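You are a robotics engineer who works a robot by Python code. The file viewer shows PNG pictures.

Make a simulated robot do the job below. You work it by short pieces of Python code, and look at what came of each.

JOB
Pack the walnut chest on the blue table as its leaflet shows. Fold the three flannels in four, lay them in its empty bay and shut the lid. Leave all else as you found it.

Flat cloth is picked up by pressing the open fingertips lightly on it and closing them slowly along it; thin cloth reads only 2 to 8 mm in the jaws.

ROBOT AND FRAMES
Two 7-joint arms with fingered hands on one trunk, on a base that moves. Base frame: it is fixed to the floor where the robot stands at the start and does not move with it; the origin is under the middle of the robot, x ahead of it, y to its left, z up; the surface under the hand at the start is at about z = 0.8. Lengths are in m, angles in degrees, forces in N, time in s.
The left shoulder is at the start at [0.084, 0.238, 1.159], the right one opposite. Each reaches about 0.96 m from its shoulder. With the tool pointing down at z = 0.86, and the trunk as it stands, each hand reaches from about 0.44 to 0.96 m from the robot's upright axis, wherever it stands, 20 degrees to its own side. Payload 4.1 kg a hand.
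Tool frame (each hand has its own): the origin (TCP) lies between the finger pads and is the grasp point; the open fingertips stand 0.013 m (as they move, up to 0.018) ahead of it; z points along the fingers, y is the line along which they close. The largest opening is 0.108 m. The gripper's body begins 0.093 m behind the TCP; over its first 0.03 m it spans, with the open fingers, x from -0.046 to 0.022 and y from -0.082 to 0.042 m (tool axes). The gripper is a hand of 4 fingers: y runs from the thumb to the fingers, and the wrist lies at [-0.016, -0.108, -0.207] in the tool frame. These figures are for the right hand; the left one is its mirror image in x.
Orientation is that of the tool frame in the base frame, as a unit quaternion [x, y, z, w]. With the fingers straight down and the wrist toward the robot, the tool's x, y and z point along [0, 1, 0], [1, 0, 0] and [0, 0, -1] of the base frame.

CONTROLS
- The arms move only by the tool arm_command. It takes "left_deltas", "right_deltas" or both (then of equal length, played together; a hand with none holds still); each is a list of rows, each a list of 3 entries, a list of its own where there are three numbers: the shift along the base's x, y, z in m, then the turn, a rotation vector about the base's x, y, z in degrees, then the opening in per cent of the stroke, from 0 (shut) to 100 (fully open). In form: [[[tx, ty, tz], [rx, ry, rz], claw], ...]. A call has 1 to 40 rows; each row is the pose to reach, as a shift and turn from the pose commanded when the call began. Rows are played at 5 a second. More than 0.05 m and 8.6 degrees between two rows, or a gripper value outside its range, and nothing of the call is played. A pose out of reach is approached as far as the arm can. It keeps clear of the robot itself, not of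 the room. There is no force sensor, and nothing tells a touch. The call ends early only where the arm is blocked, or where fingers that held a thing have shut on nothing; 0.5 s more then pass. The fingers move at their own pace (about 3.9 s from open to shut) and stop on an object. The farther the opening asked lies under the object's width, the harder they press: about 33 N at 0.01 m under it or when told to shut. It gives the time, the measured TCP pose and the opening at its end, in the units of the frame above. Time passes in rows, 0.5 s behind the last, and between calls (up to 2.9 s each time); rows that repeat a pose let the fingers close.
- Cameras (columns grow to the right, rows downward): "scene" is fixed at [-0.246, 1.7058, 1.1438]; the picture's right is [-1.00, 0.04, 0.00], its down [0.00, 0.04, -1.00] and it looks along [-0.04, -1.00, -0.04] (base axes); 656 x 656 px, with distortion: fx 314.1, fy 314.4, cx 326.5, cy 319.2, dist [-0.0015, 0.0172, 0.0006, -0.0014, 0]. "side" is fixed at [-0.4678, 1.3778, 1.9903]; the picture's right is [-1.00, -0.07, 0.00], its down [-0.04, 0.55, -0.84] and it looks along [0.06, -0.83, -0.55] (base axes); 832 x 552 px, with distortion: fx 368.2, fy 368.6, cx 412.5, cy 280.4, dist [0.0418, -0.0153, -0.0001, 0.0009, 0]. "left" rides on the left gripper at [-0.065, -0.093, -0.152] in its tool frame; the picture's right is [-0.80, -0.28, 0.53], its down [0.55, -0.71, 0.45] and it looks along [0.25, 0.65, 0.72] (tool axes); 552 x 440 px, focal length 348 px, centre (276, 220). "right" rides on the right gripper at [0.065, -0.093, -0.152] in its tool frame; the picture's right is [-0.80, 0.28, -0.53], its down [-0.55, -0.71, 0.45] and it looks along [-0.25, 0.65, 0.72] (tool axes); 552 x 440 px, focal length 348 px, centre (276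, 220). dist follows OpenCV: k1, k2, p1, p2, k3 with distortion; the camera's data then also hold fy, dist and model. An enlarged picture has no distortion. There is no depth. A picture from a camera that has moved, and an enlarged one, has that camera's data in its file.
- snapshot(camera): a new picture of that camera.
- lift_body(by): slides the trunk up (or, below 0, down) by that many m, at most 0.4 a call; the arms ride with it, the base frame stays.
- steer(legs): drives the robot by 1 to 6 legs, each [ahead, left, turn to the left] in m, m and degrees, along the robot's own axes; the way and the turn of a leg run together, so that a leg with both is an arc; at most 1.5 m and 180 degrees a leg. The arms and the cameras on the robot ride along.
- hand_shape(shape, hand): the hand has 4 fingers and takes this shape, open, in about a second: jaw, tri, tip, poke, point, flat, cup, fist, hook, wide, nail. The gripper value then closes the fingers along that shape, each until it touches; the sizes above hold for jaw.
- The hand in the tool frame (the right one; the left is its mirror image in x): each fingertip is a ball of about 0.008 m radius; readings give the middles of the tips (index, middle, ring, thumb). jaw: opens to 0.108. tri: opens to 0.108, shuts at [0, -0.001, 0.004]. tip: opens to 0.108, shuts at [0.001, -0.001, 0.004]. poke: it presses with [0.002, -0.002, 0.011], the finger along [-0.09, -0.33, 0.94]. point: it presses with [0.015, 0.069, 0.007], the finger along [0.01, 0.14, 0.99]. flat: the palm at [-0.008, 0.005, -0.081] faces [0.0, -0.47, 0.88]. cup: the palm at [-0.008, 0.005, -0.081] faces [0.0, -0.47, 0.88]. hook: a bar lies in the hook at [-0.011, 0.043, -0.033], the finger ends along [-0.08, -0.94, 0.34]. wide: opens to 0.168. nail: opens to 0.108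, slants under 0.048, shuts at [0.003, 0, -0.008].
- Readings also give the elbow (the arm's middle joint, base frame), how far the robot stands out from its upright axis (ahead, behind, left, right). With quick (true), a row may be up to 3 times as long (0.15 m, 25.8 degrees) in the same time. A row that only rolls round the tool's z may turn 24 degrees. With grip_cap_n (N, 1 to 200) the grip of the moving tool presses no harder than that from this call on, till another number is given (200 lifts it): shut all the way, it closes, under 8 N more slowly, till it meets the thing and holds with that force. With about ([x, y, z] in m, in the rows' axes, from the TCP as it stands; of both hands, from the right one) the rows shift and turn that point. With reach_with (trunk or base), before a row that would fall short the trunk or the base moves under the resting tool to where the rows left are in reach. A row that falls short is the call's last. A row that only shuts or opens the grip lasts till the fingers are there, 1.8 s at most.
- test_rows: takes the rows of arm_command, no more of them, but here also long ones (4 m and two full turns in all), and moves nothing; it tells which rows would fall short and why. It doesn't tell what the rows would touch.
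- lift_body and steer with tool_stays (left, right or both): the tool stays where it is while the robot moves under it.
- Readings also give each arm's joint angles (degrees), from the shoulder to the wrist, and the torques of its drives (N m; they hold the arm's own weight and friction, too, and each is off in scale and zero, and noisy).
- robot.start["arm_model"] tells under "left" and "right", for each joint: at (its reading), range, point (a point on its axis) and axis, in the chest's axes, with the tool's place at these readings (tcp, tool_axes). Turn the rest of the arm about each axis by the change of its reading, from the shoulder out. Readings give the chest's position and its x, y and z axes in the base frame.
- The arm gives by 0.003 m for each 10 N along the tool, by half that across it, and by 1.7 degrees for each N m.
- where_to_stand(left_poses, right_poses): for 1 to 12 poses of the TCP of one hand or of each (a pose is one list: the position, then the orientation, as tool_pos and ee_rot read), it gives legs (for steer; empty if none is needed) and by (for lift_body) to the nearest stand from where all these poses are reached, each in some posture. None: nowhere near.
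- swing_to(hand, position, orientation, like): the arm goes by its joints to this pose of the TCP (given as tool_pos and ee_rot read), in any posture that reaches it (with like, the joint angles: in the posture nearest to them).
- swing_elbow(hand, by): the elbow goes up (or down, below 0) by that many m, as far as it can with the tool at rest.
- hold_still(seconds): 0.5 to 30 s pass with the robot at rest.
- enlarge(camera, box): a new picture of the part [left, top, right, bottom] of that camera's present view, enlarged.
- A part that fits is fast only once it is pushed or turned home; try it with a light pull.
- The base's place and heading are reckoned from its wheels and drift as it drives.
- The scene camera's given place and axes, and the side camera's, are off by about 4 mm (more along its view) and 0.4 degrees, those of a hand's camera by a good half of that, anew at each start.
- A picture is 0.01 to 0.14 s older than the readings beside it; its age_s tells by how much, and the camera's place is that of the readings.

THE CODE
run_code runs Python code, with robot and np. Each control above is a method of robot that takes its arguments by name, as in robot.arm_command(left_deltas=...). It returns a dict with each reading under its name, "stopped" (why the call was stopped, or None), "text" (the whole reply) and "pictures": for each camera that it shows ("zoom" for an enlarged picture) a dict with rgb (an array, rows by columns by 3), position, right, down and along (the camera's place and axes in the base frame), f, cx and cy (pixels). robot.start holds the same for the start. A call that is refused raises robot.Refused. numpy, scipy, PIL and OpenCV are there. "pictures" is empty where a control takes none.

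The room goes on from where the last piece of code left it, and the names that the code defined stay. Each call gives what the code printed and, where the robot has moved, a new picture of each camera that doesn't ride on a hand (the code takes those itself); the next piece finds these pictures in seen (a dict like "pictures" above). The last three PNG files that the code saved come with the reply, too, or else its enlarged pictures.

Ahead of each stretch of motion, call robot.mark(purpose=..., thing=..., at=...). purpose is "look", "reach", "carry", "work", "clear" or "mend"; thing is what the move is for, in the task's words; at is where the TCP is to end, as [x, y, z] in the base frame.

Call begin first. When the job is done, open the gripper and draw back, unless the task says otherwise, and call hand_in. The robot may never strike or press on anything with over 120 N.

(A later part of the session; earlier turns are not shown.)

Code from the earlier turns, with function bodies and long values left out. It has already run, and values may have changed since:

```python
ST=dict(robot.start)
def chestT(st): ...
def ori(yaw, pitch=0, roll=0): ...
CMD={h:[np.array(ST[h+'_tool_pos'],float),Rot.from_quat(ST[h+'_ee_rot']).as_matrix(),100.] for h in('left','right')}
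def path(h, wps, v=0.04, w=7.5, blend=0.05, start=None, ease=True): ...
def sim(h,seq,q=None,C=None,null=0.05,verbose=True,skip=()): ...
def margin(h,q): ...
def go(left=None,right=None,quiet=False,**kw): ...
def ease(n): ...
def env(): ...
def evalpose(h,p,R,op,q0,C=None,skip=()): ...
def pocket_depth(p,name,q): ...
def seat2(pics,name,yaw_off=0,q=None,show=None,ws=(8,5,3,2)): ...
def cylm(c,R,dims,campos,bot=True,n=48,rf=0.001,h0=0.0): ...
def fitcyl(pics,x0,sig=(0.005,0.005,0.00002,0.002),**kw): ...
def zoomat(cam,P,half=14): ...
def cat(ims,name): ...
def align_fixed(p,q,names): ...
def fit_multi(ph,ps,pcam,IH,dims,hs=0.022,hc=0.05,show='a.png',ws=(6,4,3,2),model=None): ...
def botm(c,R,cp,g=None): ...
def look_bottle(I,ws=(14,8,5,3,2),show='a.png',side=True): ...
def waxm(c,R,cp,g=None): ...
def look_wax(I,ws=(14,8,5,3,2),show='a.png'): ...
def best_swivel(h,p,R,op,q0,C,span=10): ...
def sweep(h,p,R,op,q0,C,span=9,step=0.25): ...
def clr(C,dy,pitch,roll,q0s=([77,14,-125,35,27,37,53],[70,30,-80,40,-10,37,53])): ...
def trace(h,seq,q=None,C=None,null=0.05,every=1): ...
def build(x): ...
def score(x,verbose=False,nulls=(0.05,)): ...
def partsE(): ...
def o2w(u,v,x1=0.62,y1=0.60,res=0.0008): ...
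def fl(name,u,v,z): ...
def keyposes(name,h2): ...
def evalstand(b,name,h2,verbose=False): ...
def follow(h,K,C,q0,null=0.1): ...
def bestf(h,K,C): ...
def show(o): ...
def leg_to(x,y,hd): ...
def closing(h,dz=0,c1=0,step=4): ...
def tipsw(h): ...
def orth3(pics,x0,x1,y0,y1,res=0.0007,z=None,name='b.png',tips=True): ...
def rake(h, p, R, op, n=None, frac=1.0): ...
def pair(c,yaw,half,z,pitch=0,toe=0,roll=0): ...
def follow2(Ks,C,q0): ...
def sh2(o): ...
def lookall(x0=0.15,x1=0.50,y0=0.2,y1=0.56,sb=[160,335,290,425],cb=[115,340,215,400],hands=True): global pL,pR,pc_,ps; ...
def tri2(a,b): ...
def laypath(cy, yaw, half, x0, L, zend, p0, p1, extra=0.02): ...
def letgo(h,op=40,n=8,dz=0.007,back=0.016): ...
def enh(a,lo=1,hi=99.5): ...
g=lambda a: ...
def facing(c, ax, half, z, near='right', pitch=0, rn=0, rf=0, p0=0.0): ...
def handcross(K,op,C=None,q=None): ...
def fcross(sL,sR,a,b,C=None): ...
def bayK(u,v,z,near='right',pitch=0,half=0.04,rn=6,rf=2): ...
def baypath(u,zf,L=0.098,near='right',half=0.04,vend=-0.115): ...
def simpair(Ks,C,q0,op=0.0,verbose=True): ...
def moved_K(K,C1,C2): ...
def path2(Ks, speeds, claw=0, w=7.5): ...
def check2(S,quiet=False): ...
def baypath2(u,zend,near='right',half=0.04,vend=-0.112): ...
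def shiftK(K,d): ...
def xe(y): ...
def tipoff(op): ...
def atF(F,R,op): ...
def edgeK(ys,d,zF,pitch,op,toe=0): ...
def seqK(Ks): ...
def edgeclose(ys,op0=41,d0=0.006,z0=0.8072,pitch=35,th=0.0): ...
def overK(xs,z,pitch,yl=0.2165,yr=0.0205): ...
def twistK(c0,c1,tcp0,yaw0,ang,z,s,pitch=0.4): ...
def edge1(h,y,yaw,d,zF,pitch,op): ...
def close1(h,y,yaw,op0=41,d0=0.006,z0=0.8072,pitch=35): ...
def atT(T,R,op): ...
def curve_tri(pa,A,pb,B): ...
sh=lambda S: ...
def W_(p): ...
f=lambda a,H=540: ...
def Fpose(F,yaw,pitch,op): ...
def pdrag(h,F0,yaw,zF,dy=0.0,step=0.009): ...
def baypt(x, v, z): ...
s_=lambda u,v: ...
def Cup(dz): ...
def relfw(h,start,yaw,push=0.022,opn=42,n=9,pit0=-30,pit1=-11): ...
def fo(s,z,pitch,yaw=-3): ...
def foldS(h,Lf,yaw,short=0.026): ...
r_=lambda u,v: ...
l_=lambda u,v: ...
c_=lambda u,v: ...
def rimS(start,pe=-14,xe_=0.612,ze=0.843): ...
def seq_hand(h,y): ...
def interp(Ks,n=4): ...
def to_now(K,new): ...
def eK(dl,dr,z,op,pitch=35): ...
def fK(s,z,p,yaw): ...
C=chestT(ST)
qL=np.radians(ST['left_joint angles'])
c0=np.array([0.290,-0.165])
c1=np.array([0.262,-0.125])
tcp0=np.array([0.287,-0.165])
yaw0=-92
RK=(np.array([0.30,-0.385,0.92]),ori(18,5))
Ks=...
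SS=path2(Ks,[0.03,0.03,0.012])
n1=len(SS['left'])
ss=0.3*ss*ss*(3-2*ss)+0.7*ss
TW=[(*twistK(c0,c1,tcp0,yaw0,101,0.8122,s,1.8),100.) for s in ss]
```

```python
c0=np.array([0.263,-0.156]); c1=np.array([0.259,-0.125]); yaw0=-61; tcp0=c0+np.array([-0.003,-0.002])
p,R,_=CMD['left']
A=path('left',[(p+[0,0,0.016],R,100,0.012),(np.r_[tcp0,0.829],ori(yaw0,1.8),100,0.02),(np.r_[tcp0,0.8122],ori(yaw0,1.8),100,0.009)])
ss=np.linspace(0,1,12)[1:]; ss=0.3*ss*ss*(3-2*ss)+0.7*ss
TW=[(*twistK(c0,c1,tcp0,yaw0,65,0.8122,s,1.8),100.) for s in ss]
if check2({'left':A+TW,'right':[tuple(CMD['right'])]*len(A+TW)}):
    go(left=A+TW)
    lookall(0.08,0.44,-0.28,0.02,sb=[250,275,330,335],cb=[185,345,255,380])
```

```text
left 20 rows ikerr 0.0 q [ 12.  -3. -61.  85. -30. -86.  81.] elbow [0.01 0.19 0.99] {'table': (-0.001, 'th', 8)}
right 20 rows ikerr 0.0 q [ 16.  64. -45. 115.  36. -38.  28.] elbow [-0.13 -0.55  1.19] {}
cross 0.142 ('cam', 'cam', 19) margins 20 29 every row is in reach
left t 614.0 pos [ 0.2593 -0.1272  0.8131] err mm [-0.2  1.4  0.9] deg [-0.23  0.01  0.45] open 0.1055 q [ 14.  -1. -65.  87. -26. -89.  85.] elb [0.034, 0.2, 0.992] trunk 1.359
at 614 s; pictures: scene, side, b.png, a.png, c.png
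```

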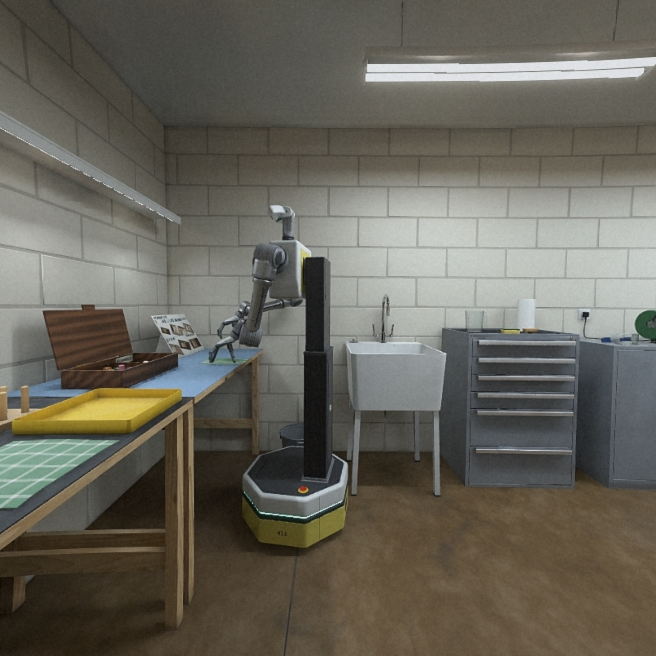

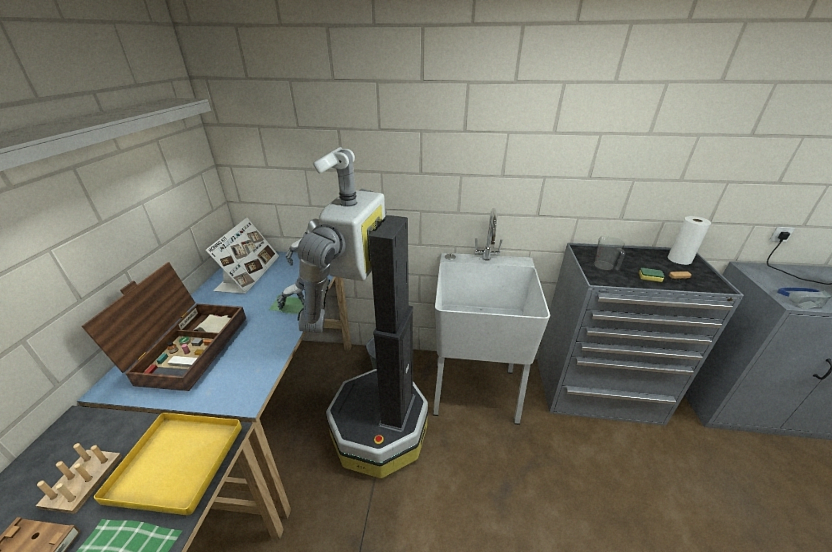

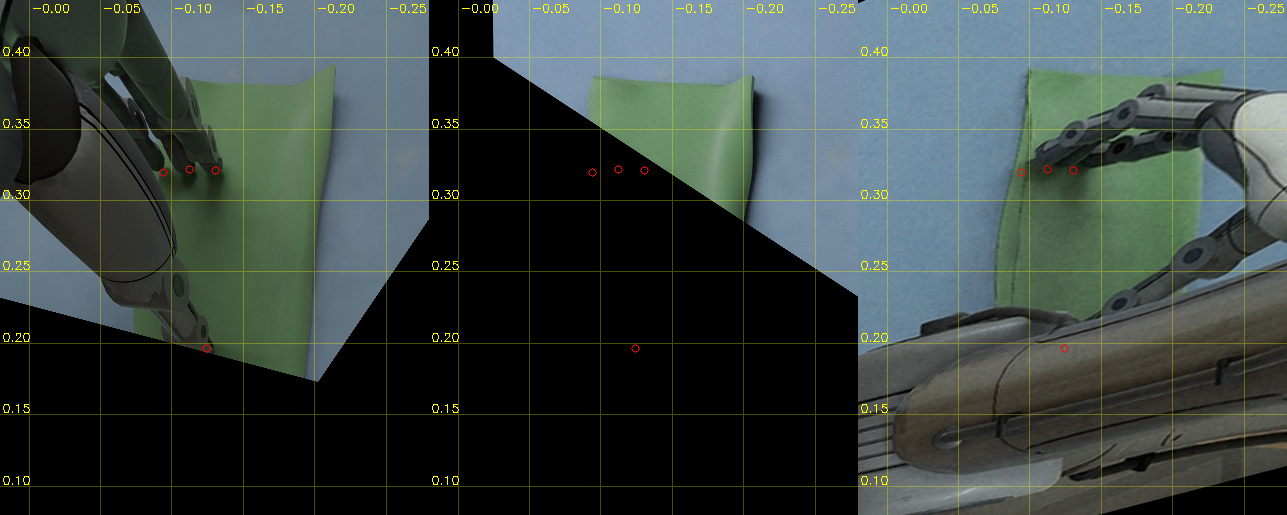

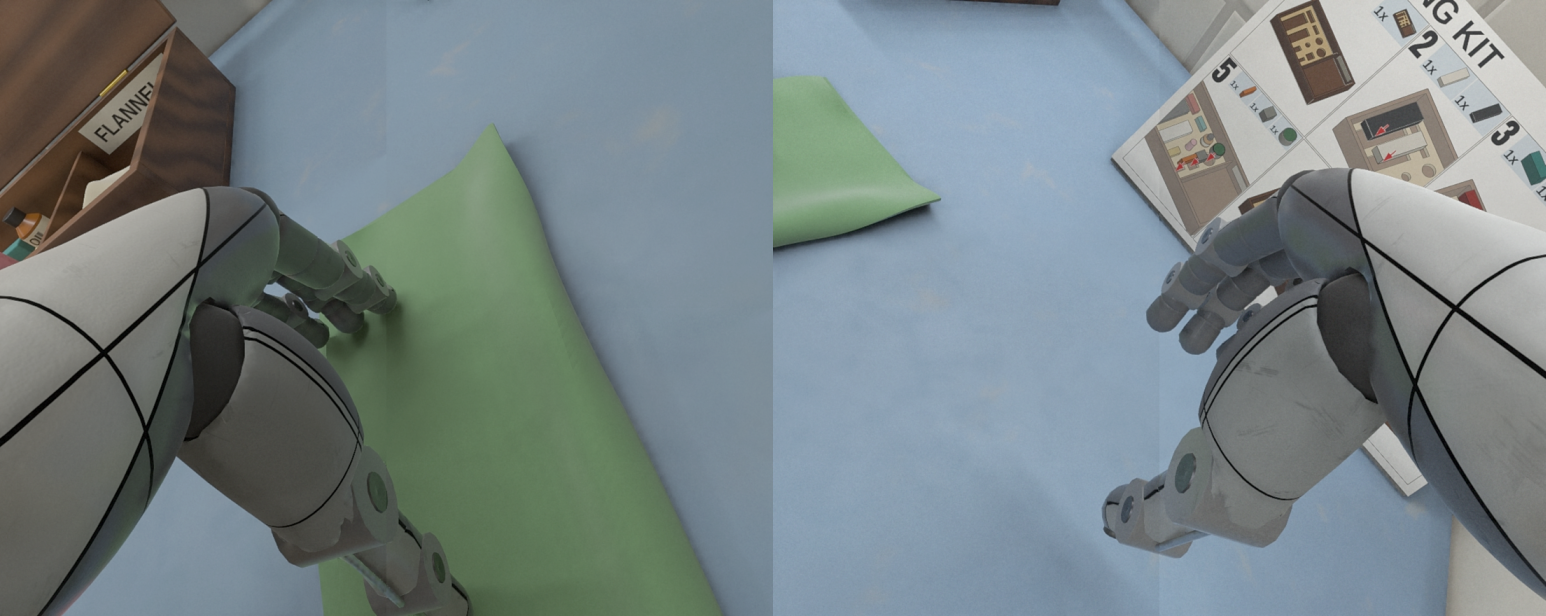

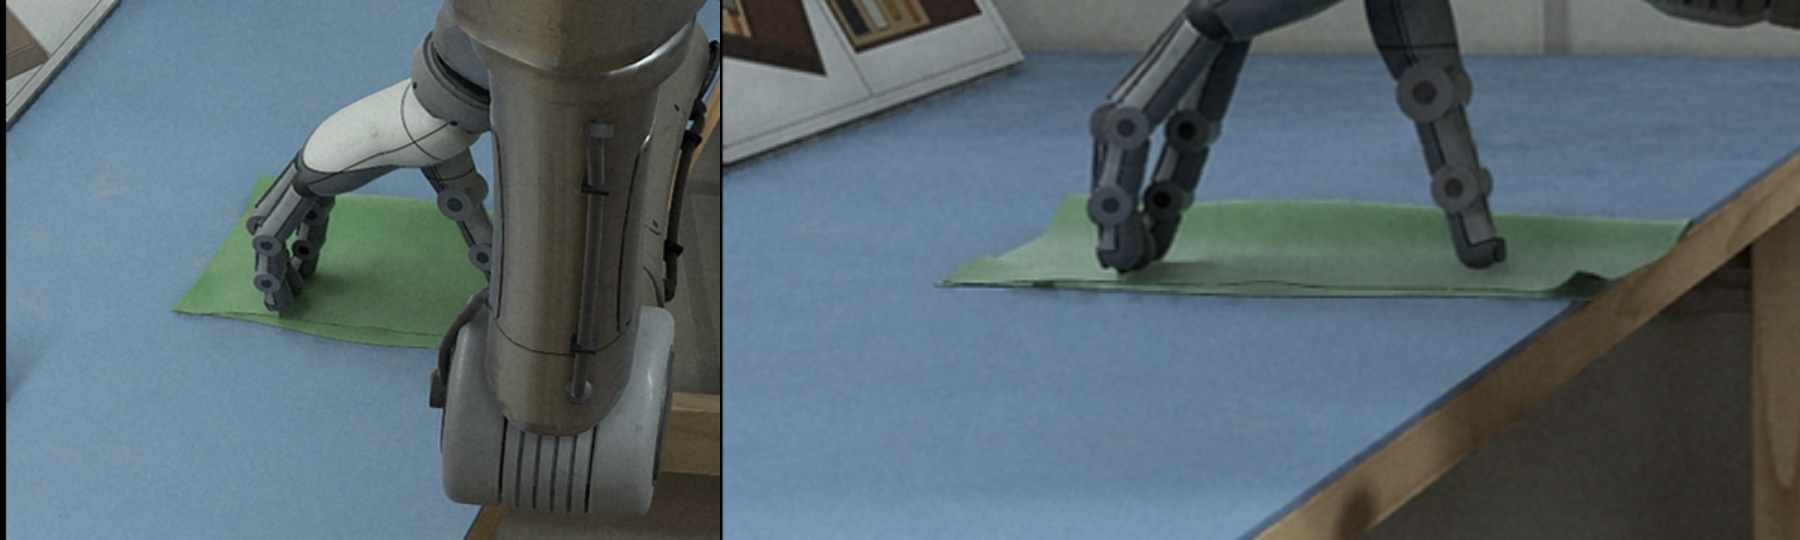

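```python
y=-0.135; yw=-4
K1=edge1('left',y,yw,0.022,0.856,35,50)
p=CMD['left'][0]
S2=path('left',[(p+[-0.002,0,0.028],ori(3,4),92,0.018),(np.array([0.185,-0.128,0.858]),ori(0,22),64,0.034),(K1[0],K1[1],50,0.026)])
for p,R,c in S2: print(p.round(3),round(c),'F',(p+R@tipoff(c)[0]).round(3),'T',(p+R@tipoff(c)[1]).round(3))
Sx=[edge1('left',y,yw,0.022,z,35,o) for z,o in((0.84,50),(0.824,50),(0.813,50),(0.8085,50),(0.8078,50))]+[edge1('left',y,yw,d,0.8078,35,o) for d,o in((0.019,48),(0.014,46),(0.009,43),(0.006,41))]+close1('left',y,yw,z0=0.808)
if check2({'left':S2+Sx,'right':[tuple(CMD['right'])]*len(S2+Sx)}):
    robot.mark(purpose='reach',thing='green flannel',at=[round(float(v),3) for v in Sx[-1][0]])
    go(left=S2)
    lookall(0.08,0.44,-0.28,0.02,sb=[250,275,330,335],cb=[185,345,255,380])
```

```text
[ 0.259 -0.129  0.816] 99 F [ 0.321 -0.124  0.814] T [ 0.198 -0.133  0.811]
[ 0.258 -0.129  0.827] 96 F [ 0.317 -0.125  0.826] T [ 0.198 -0.132  0.821]
[ 0.247 -0.128  0.839] 89 F [ 0.303 -0.126  0.841] T [ 0.192 -0.131  0.83 ]
[ 0.226 -0.128  0.848] 80 F [ 0.277 -0.127  0.854] T [ 0.177 -0.13   0.835]
[ 0.2   -0.128  0.853] 70 F [ 0.244 -0.128  0.863] T [ 0.157 -0.129  0.836]
[ 0.175 -0.128  0.853] 62 F [ 0.214 -0.129  0.866] T [ 0.139 -0.128  0.833]
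[ 0.153 -0.129  0.847] 55 F [ 0.188 -0.13   0.862] T [ 0.122 -0.128  0.825]
[ 0.138 -0.129  0.841] 52 F [ 0.171 -0.131  0.858] T [ 0.11  -0.127  0.819]
[ 0.133 -0.129  0.839] 50 F [ 0.164 -0.132  0.856] T [ 0.106 -0.127  0.817]
left 30 rows ikerr 0.0 q [ -8.  -2. -73.  75. -83. -77. 103.] elbow [-0.12  0.22  0.98] {'table': (-0.0, 'fm', 15)}
right 30 rows ikerr 0.0 q [ 16.  64. -45. 115.  36. -38.  28.] elbow [-0.13 -0.55  1.18] {}
cross 0.137 ('cam', 'cam', 1) margins 21 29 every row is in reach
left t 616.3 pos [ 0.1329 -0.128   0.8394] err mm [0.2 1.4 0. ] deg [-0.01  0.18  0.  ] open 0.0519 q [  7.   2. -91.  82. -64. -96. 103.] elb [-0.022, 0.232, 0.978] trunk 1.359
at 616 s; pictures: scene, side, b.png, a.png, c.png
```

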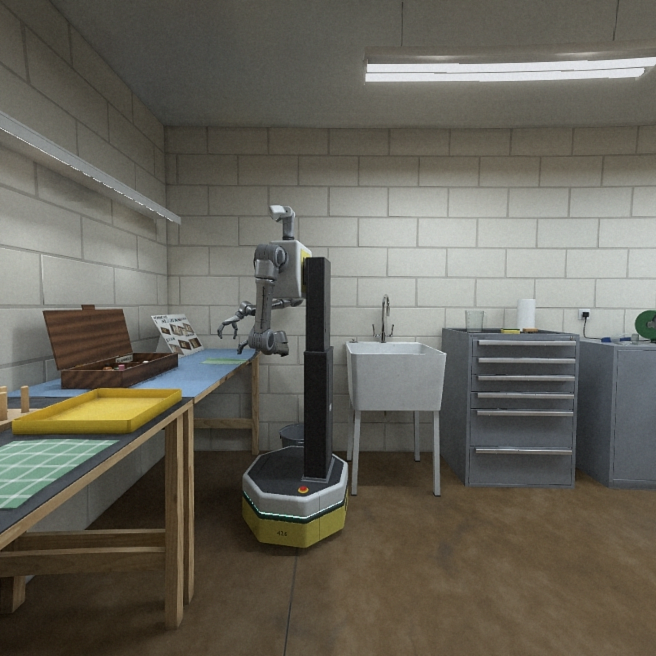

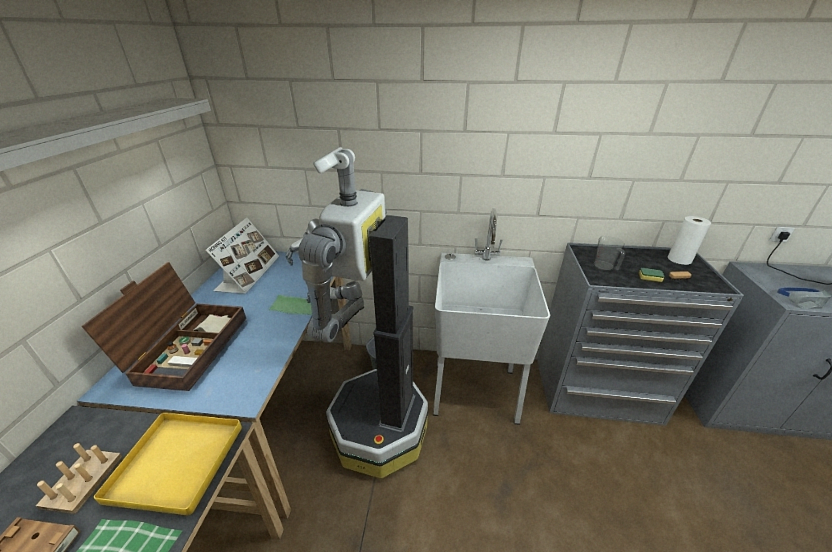

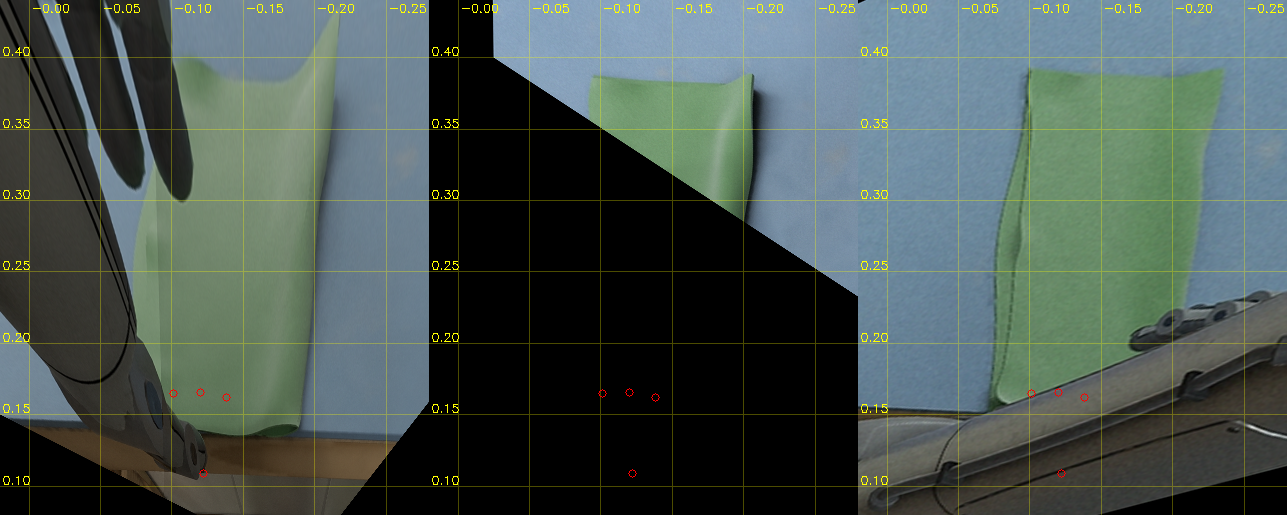

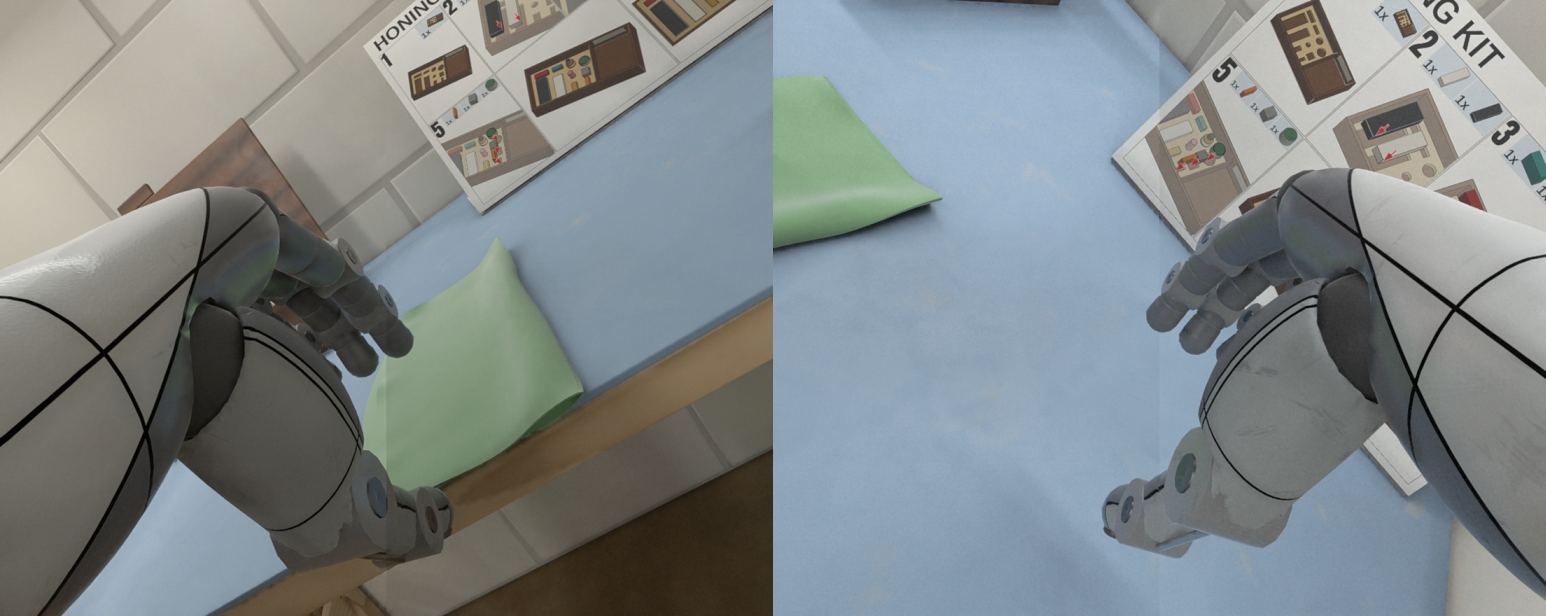

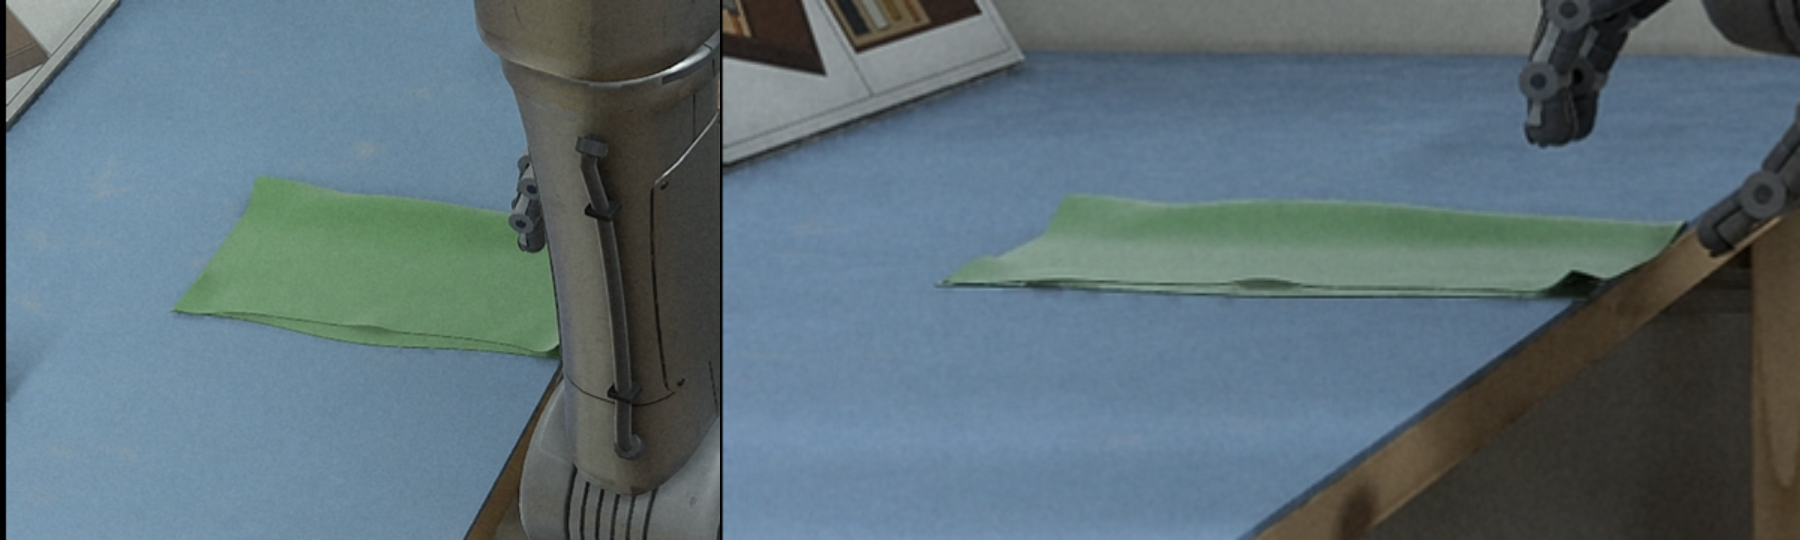

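```python
go(left=Sx,grip_cap_n=14)
lookall(0.08,0.44,-0.28,0.02,sb=[250,275,330,335],cb=[195,345,260,380]); print(tipsw('left'))
```

```text
left t 621.0 pos [ 0.1307 -0.1287  0.8135] err mm [-0.1  0.5  0.6] deg [-0.    0.34  0.  ] open 0.0 q [  7.   1. -91.  77. -64. -94. 107.] elb [-0.025, 0.228, 0.978] trunk 1.359
[[ 0.13644188 -0.13932717  0.81153428]
 [ 0.13682316 -0.11900401  0.81214552]
 [ 0.13207749 -0.10183064  0.81350718]
 [ 0.12592987 -0.1295736   0.80429442]]
at 621 s; pictures: scene, side, b.png, a.png, c.png
```

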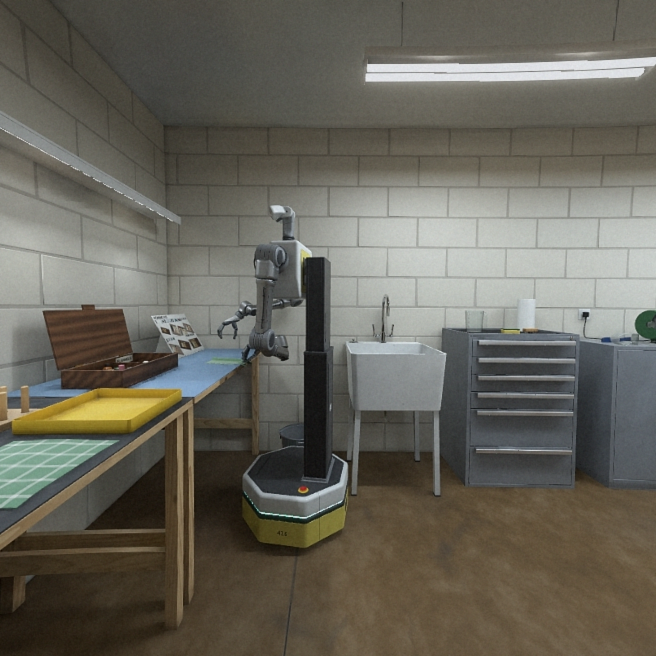

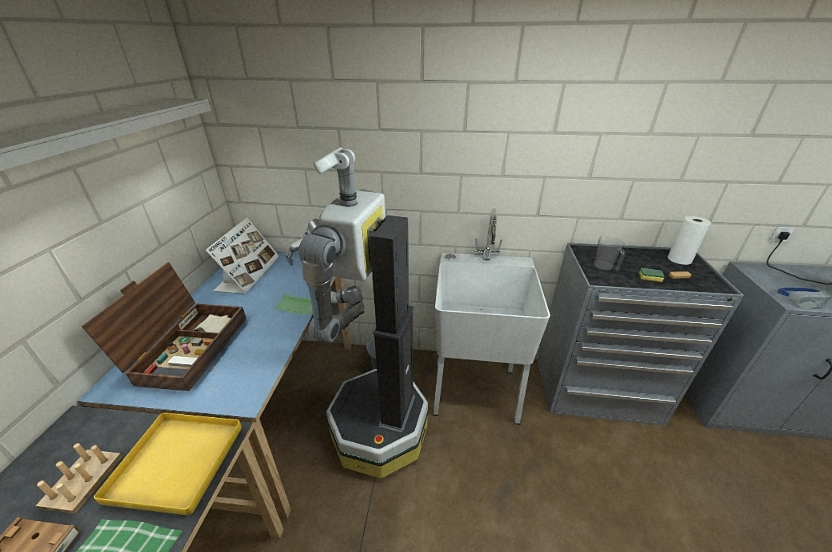

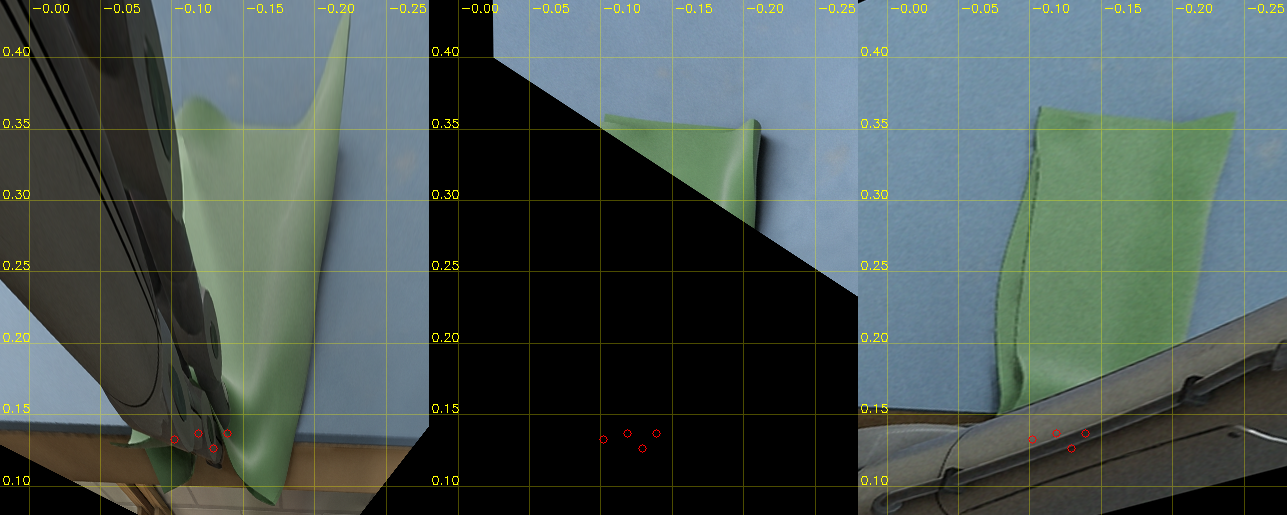

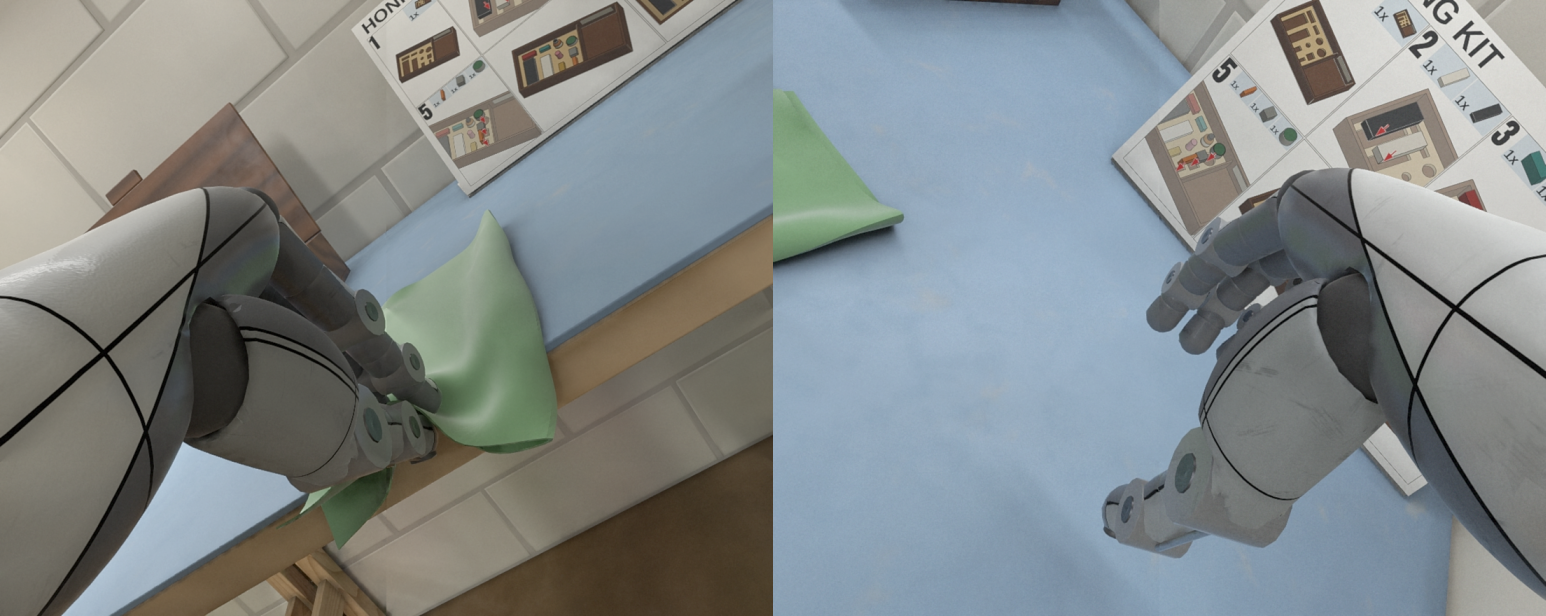

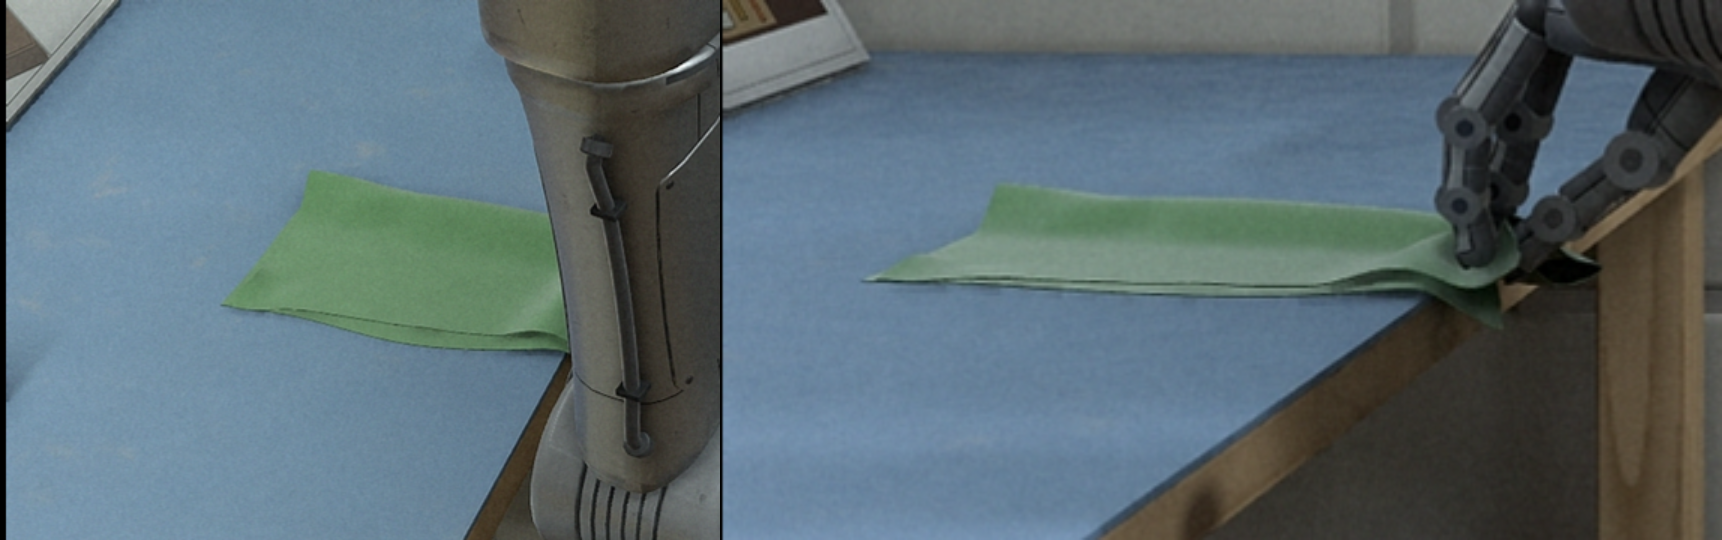

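```python
P0=np.array([0.131,-0.129]); FE=np.array([0.353,-0.159]); ax=(FE-P0)/np.linalg.norm(FE-P0); Lf=np.linalg.norm(FE-P0)
S=foldS('left',Lf,-6,short=0.024)
if check2({'left':S,'right':[tuple(CMD['right'])]*len(S)}):
    robot.mark(purpose='work',thing='green flannel',at=[round(float(v),3) for v in S[-1][0]])
    go(left=S)
    lookall(0.16,0.42,-0.26,-0.04,sb=[250,275,330,335],cb=[190,342,250,378])
```

```text
left 16 rows ikerr 0.0 q [ 34.  -5. -45.  70.  16. -92.  60.] elbow [0.14 0.13 1.05] {'table': (0.012, 'fi', 15)}
right 16 rows ikerr 0.0 q [ 16.  64. -45. 115.  36. -38.  28.] elbow [-0.13 -0.55  1.18] {}
cross 0.114 ('cam', 'palm1', 15) margins 16 29 every row is in reach
left t 625.1 pos [ 0.3292 -0.1547  0.8282] err mm [-0.   1.1  0.2] deg [-0.12 -0.05  0.24] open 0.0 q [ 37.  -1. -52.  74.  22. -91.  66.] elb [0.162, 0.155, 1.059] trunk 1.358
at 625 s; pictures: scene, side, b.png, a.png, c.png
```

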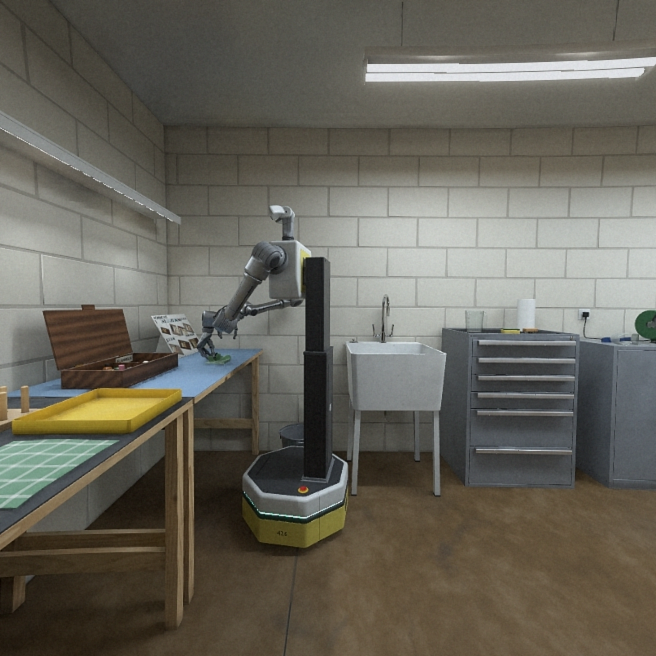

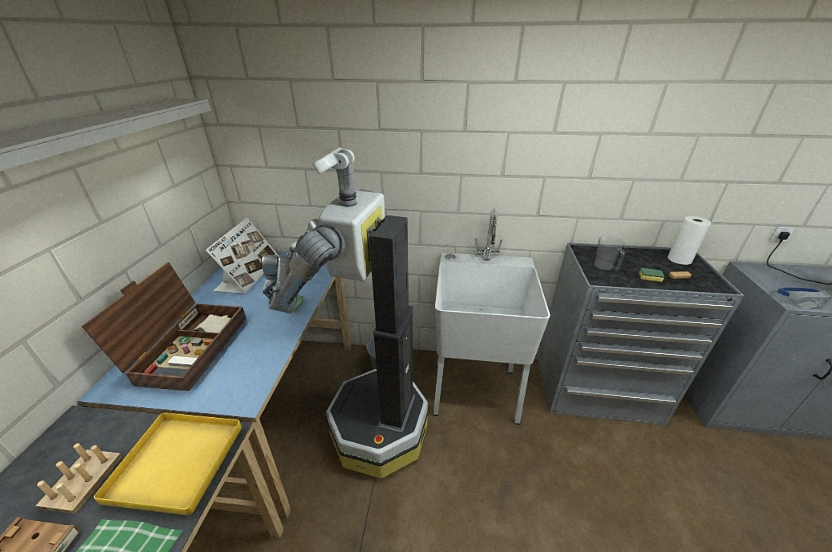

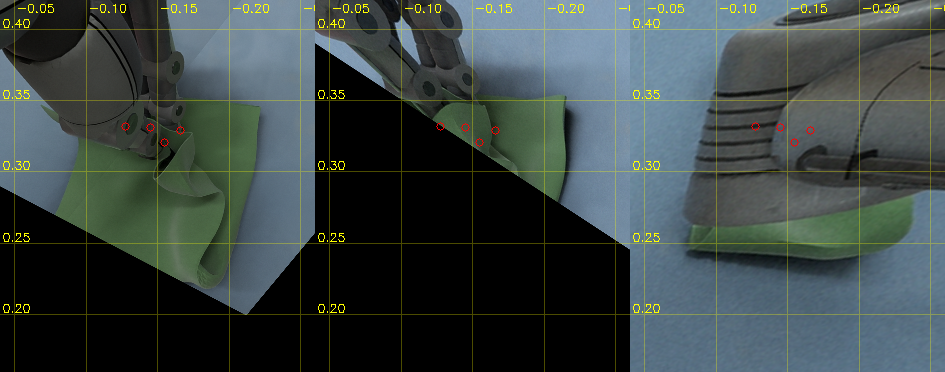

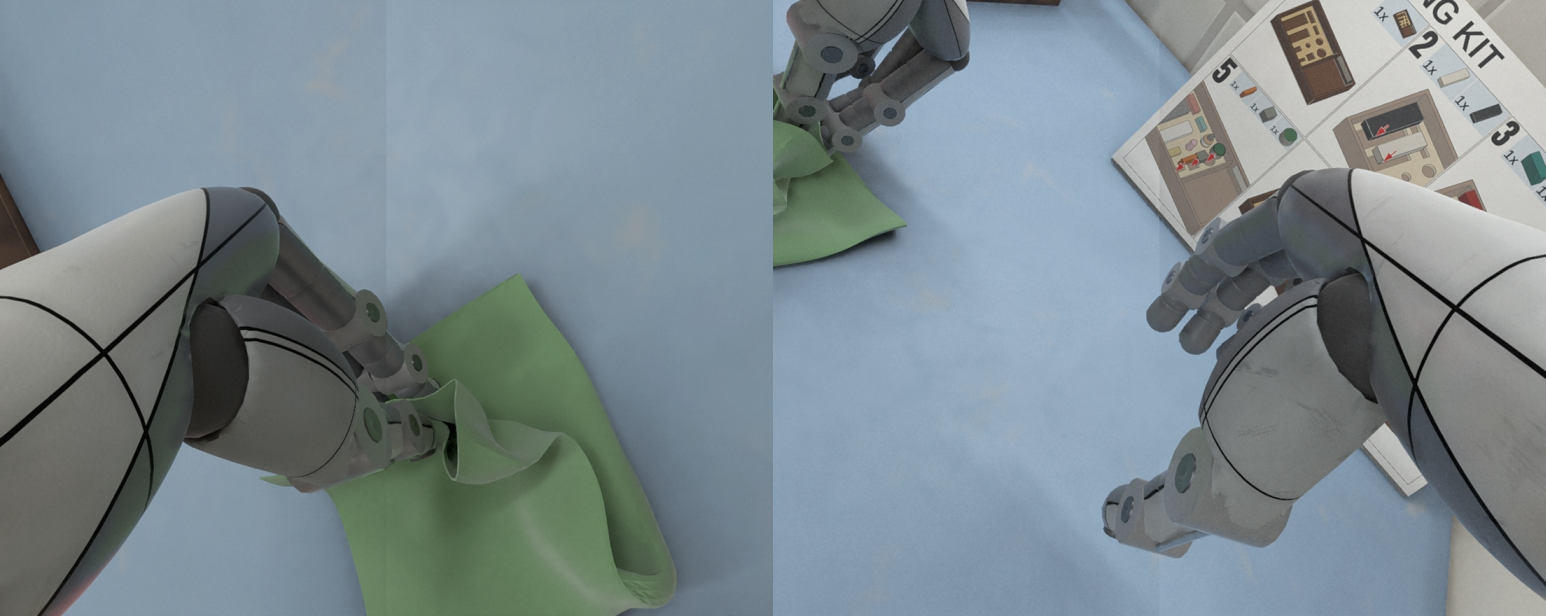

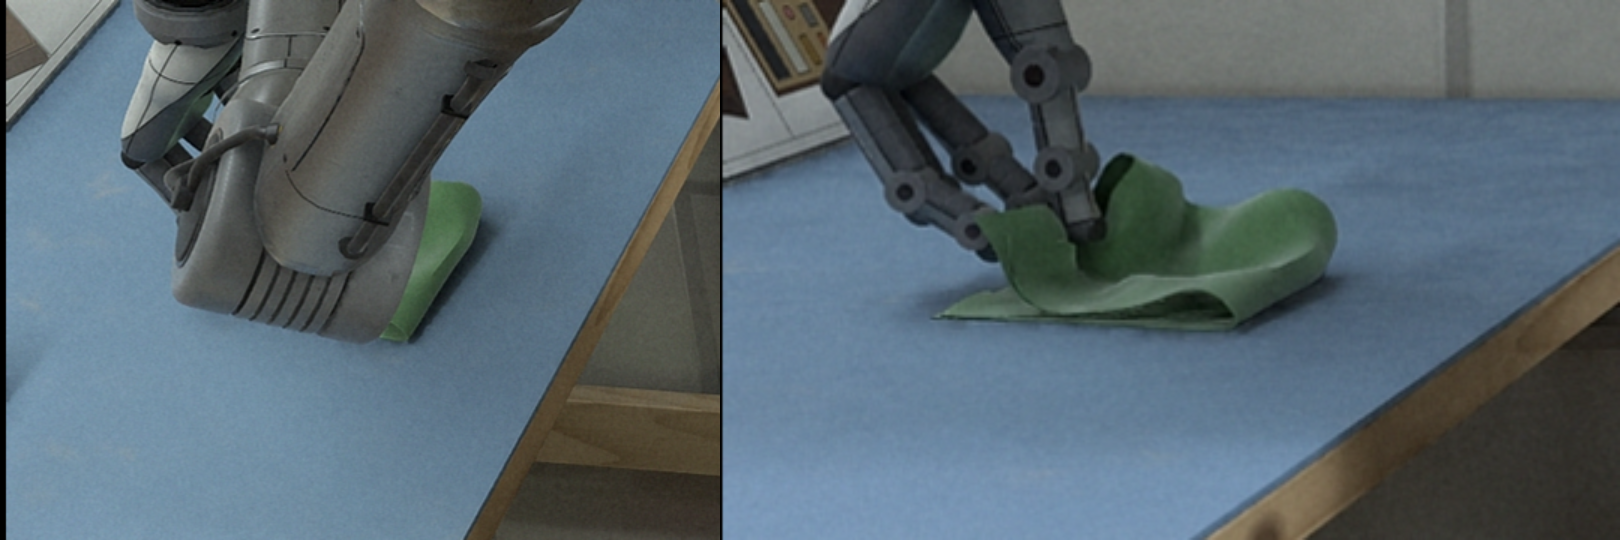

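```python
def relv(h,start,yaw,vec,opn=42,n=9,pit0=-30,pit1=-11,dz=-0.003):
    p,R,_=start; T0=p+R@tipoff(0)[1]; S=[]
    for k in range(1,n+1):
        s=k/n; op=opn*s; R=ori(yaw,pit0+(pit1-pit0)*s); T=T0+np.r_[np.array(vec)*max(0,(s-0.2)/0.8),dz*s]
        S.append((atT(T,R,op),R,min(float(opn),op+3)))
    return S
O=relv('left',CMD['left'],-6,[0.022,-0.018])
U=path('left',[(O[-1][0]+[-0.001,0,0.04],ori(-6,-8),50,0.016),(np.array([0.335,-0.16,0.895]),ori(-6,-3),58,0.026)],start=list(O[-1]))
if check2({'left':O+U,'right':[tuple(CMD['right'])]*len(O+U)}):
    robot.mark(purpose='clear',thing='green flannel',at=[0.335,-0.16,0.895])
    go(left=O+U)
    lookall(0.16,0.42,-0.26,-0.04,sb=[250,275,330,335],cb=[190,342,250,378])
```

```text
left 16 rows ikerr 0.0 q [ 41.   9. -72.  93.   7. -93.  88.] elbow [0.2  0.2  1.08] {'table': (0.004, 'fm', 6)}
right 16 rows ikerr 0.0 q [ 16.  64. -45. 115.  36. -38.  28.] elbow [-0.13 -0.55  1.18] {}
cross 0.101 ('cam', 'palm1', 10) margins 22 29 every row is in reach
left t 628.9 pos [ 0.3357 -0.1588  0.8955] err mm [0.7 1.2 0.5] deg [-0.32 -0.06  0.17] open 0.0604 q [ 33.   4. -63.  92.  -3. -93.  77.] elb [0.15, 0.19, 1.042] trunk 1.359
at 629 s; pictures: scene, side, b.png, a.png, c.png
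```

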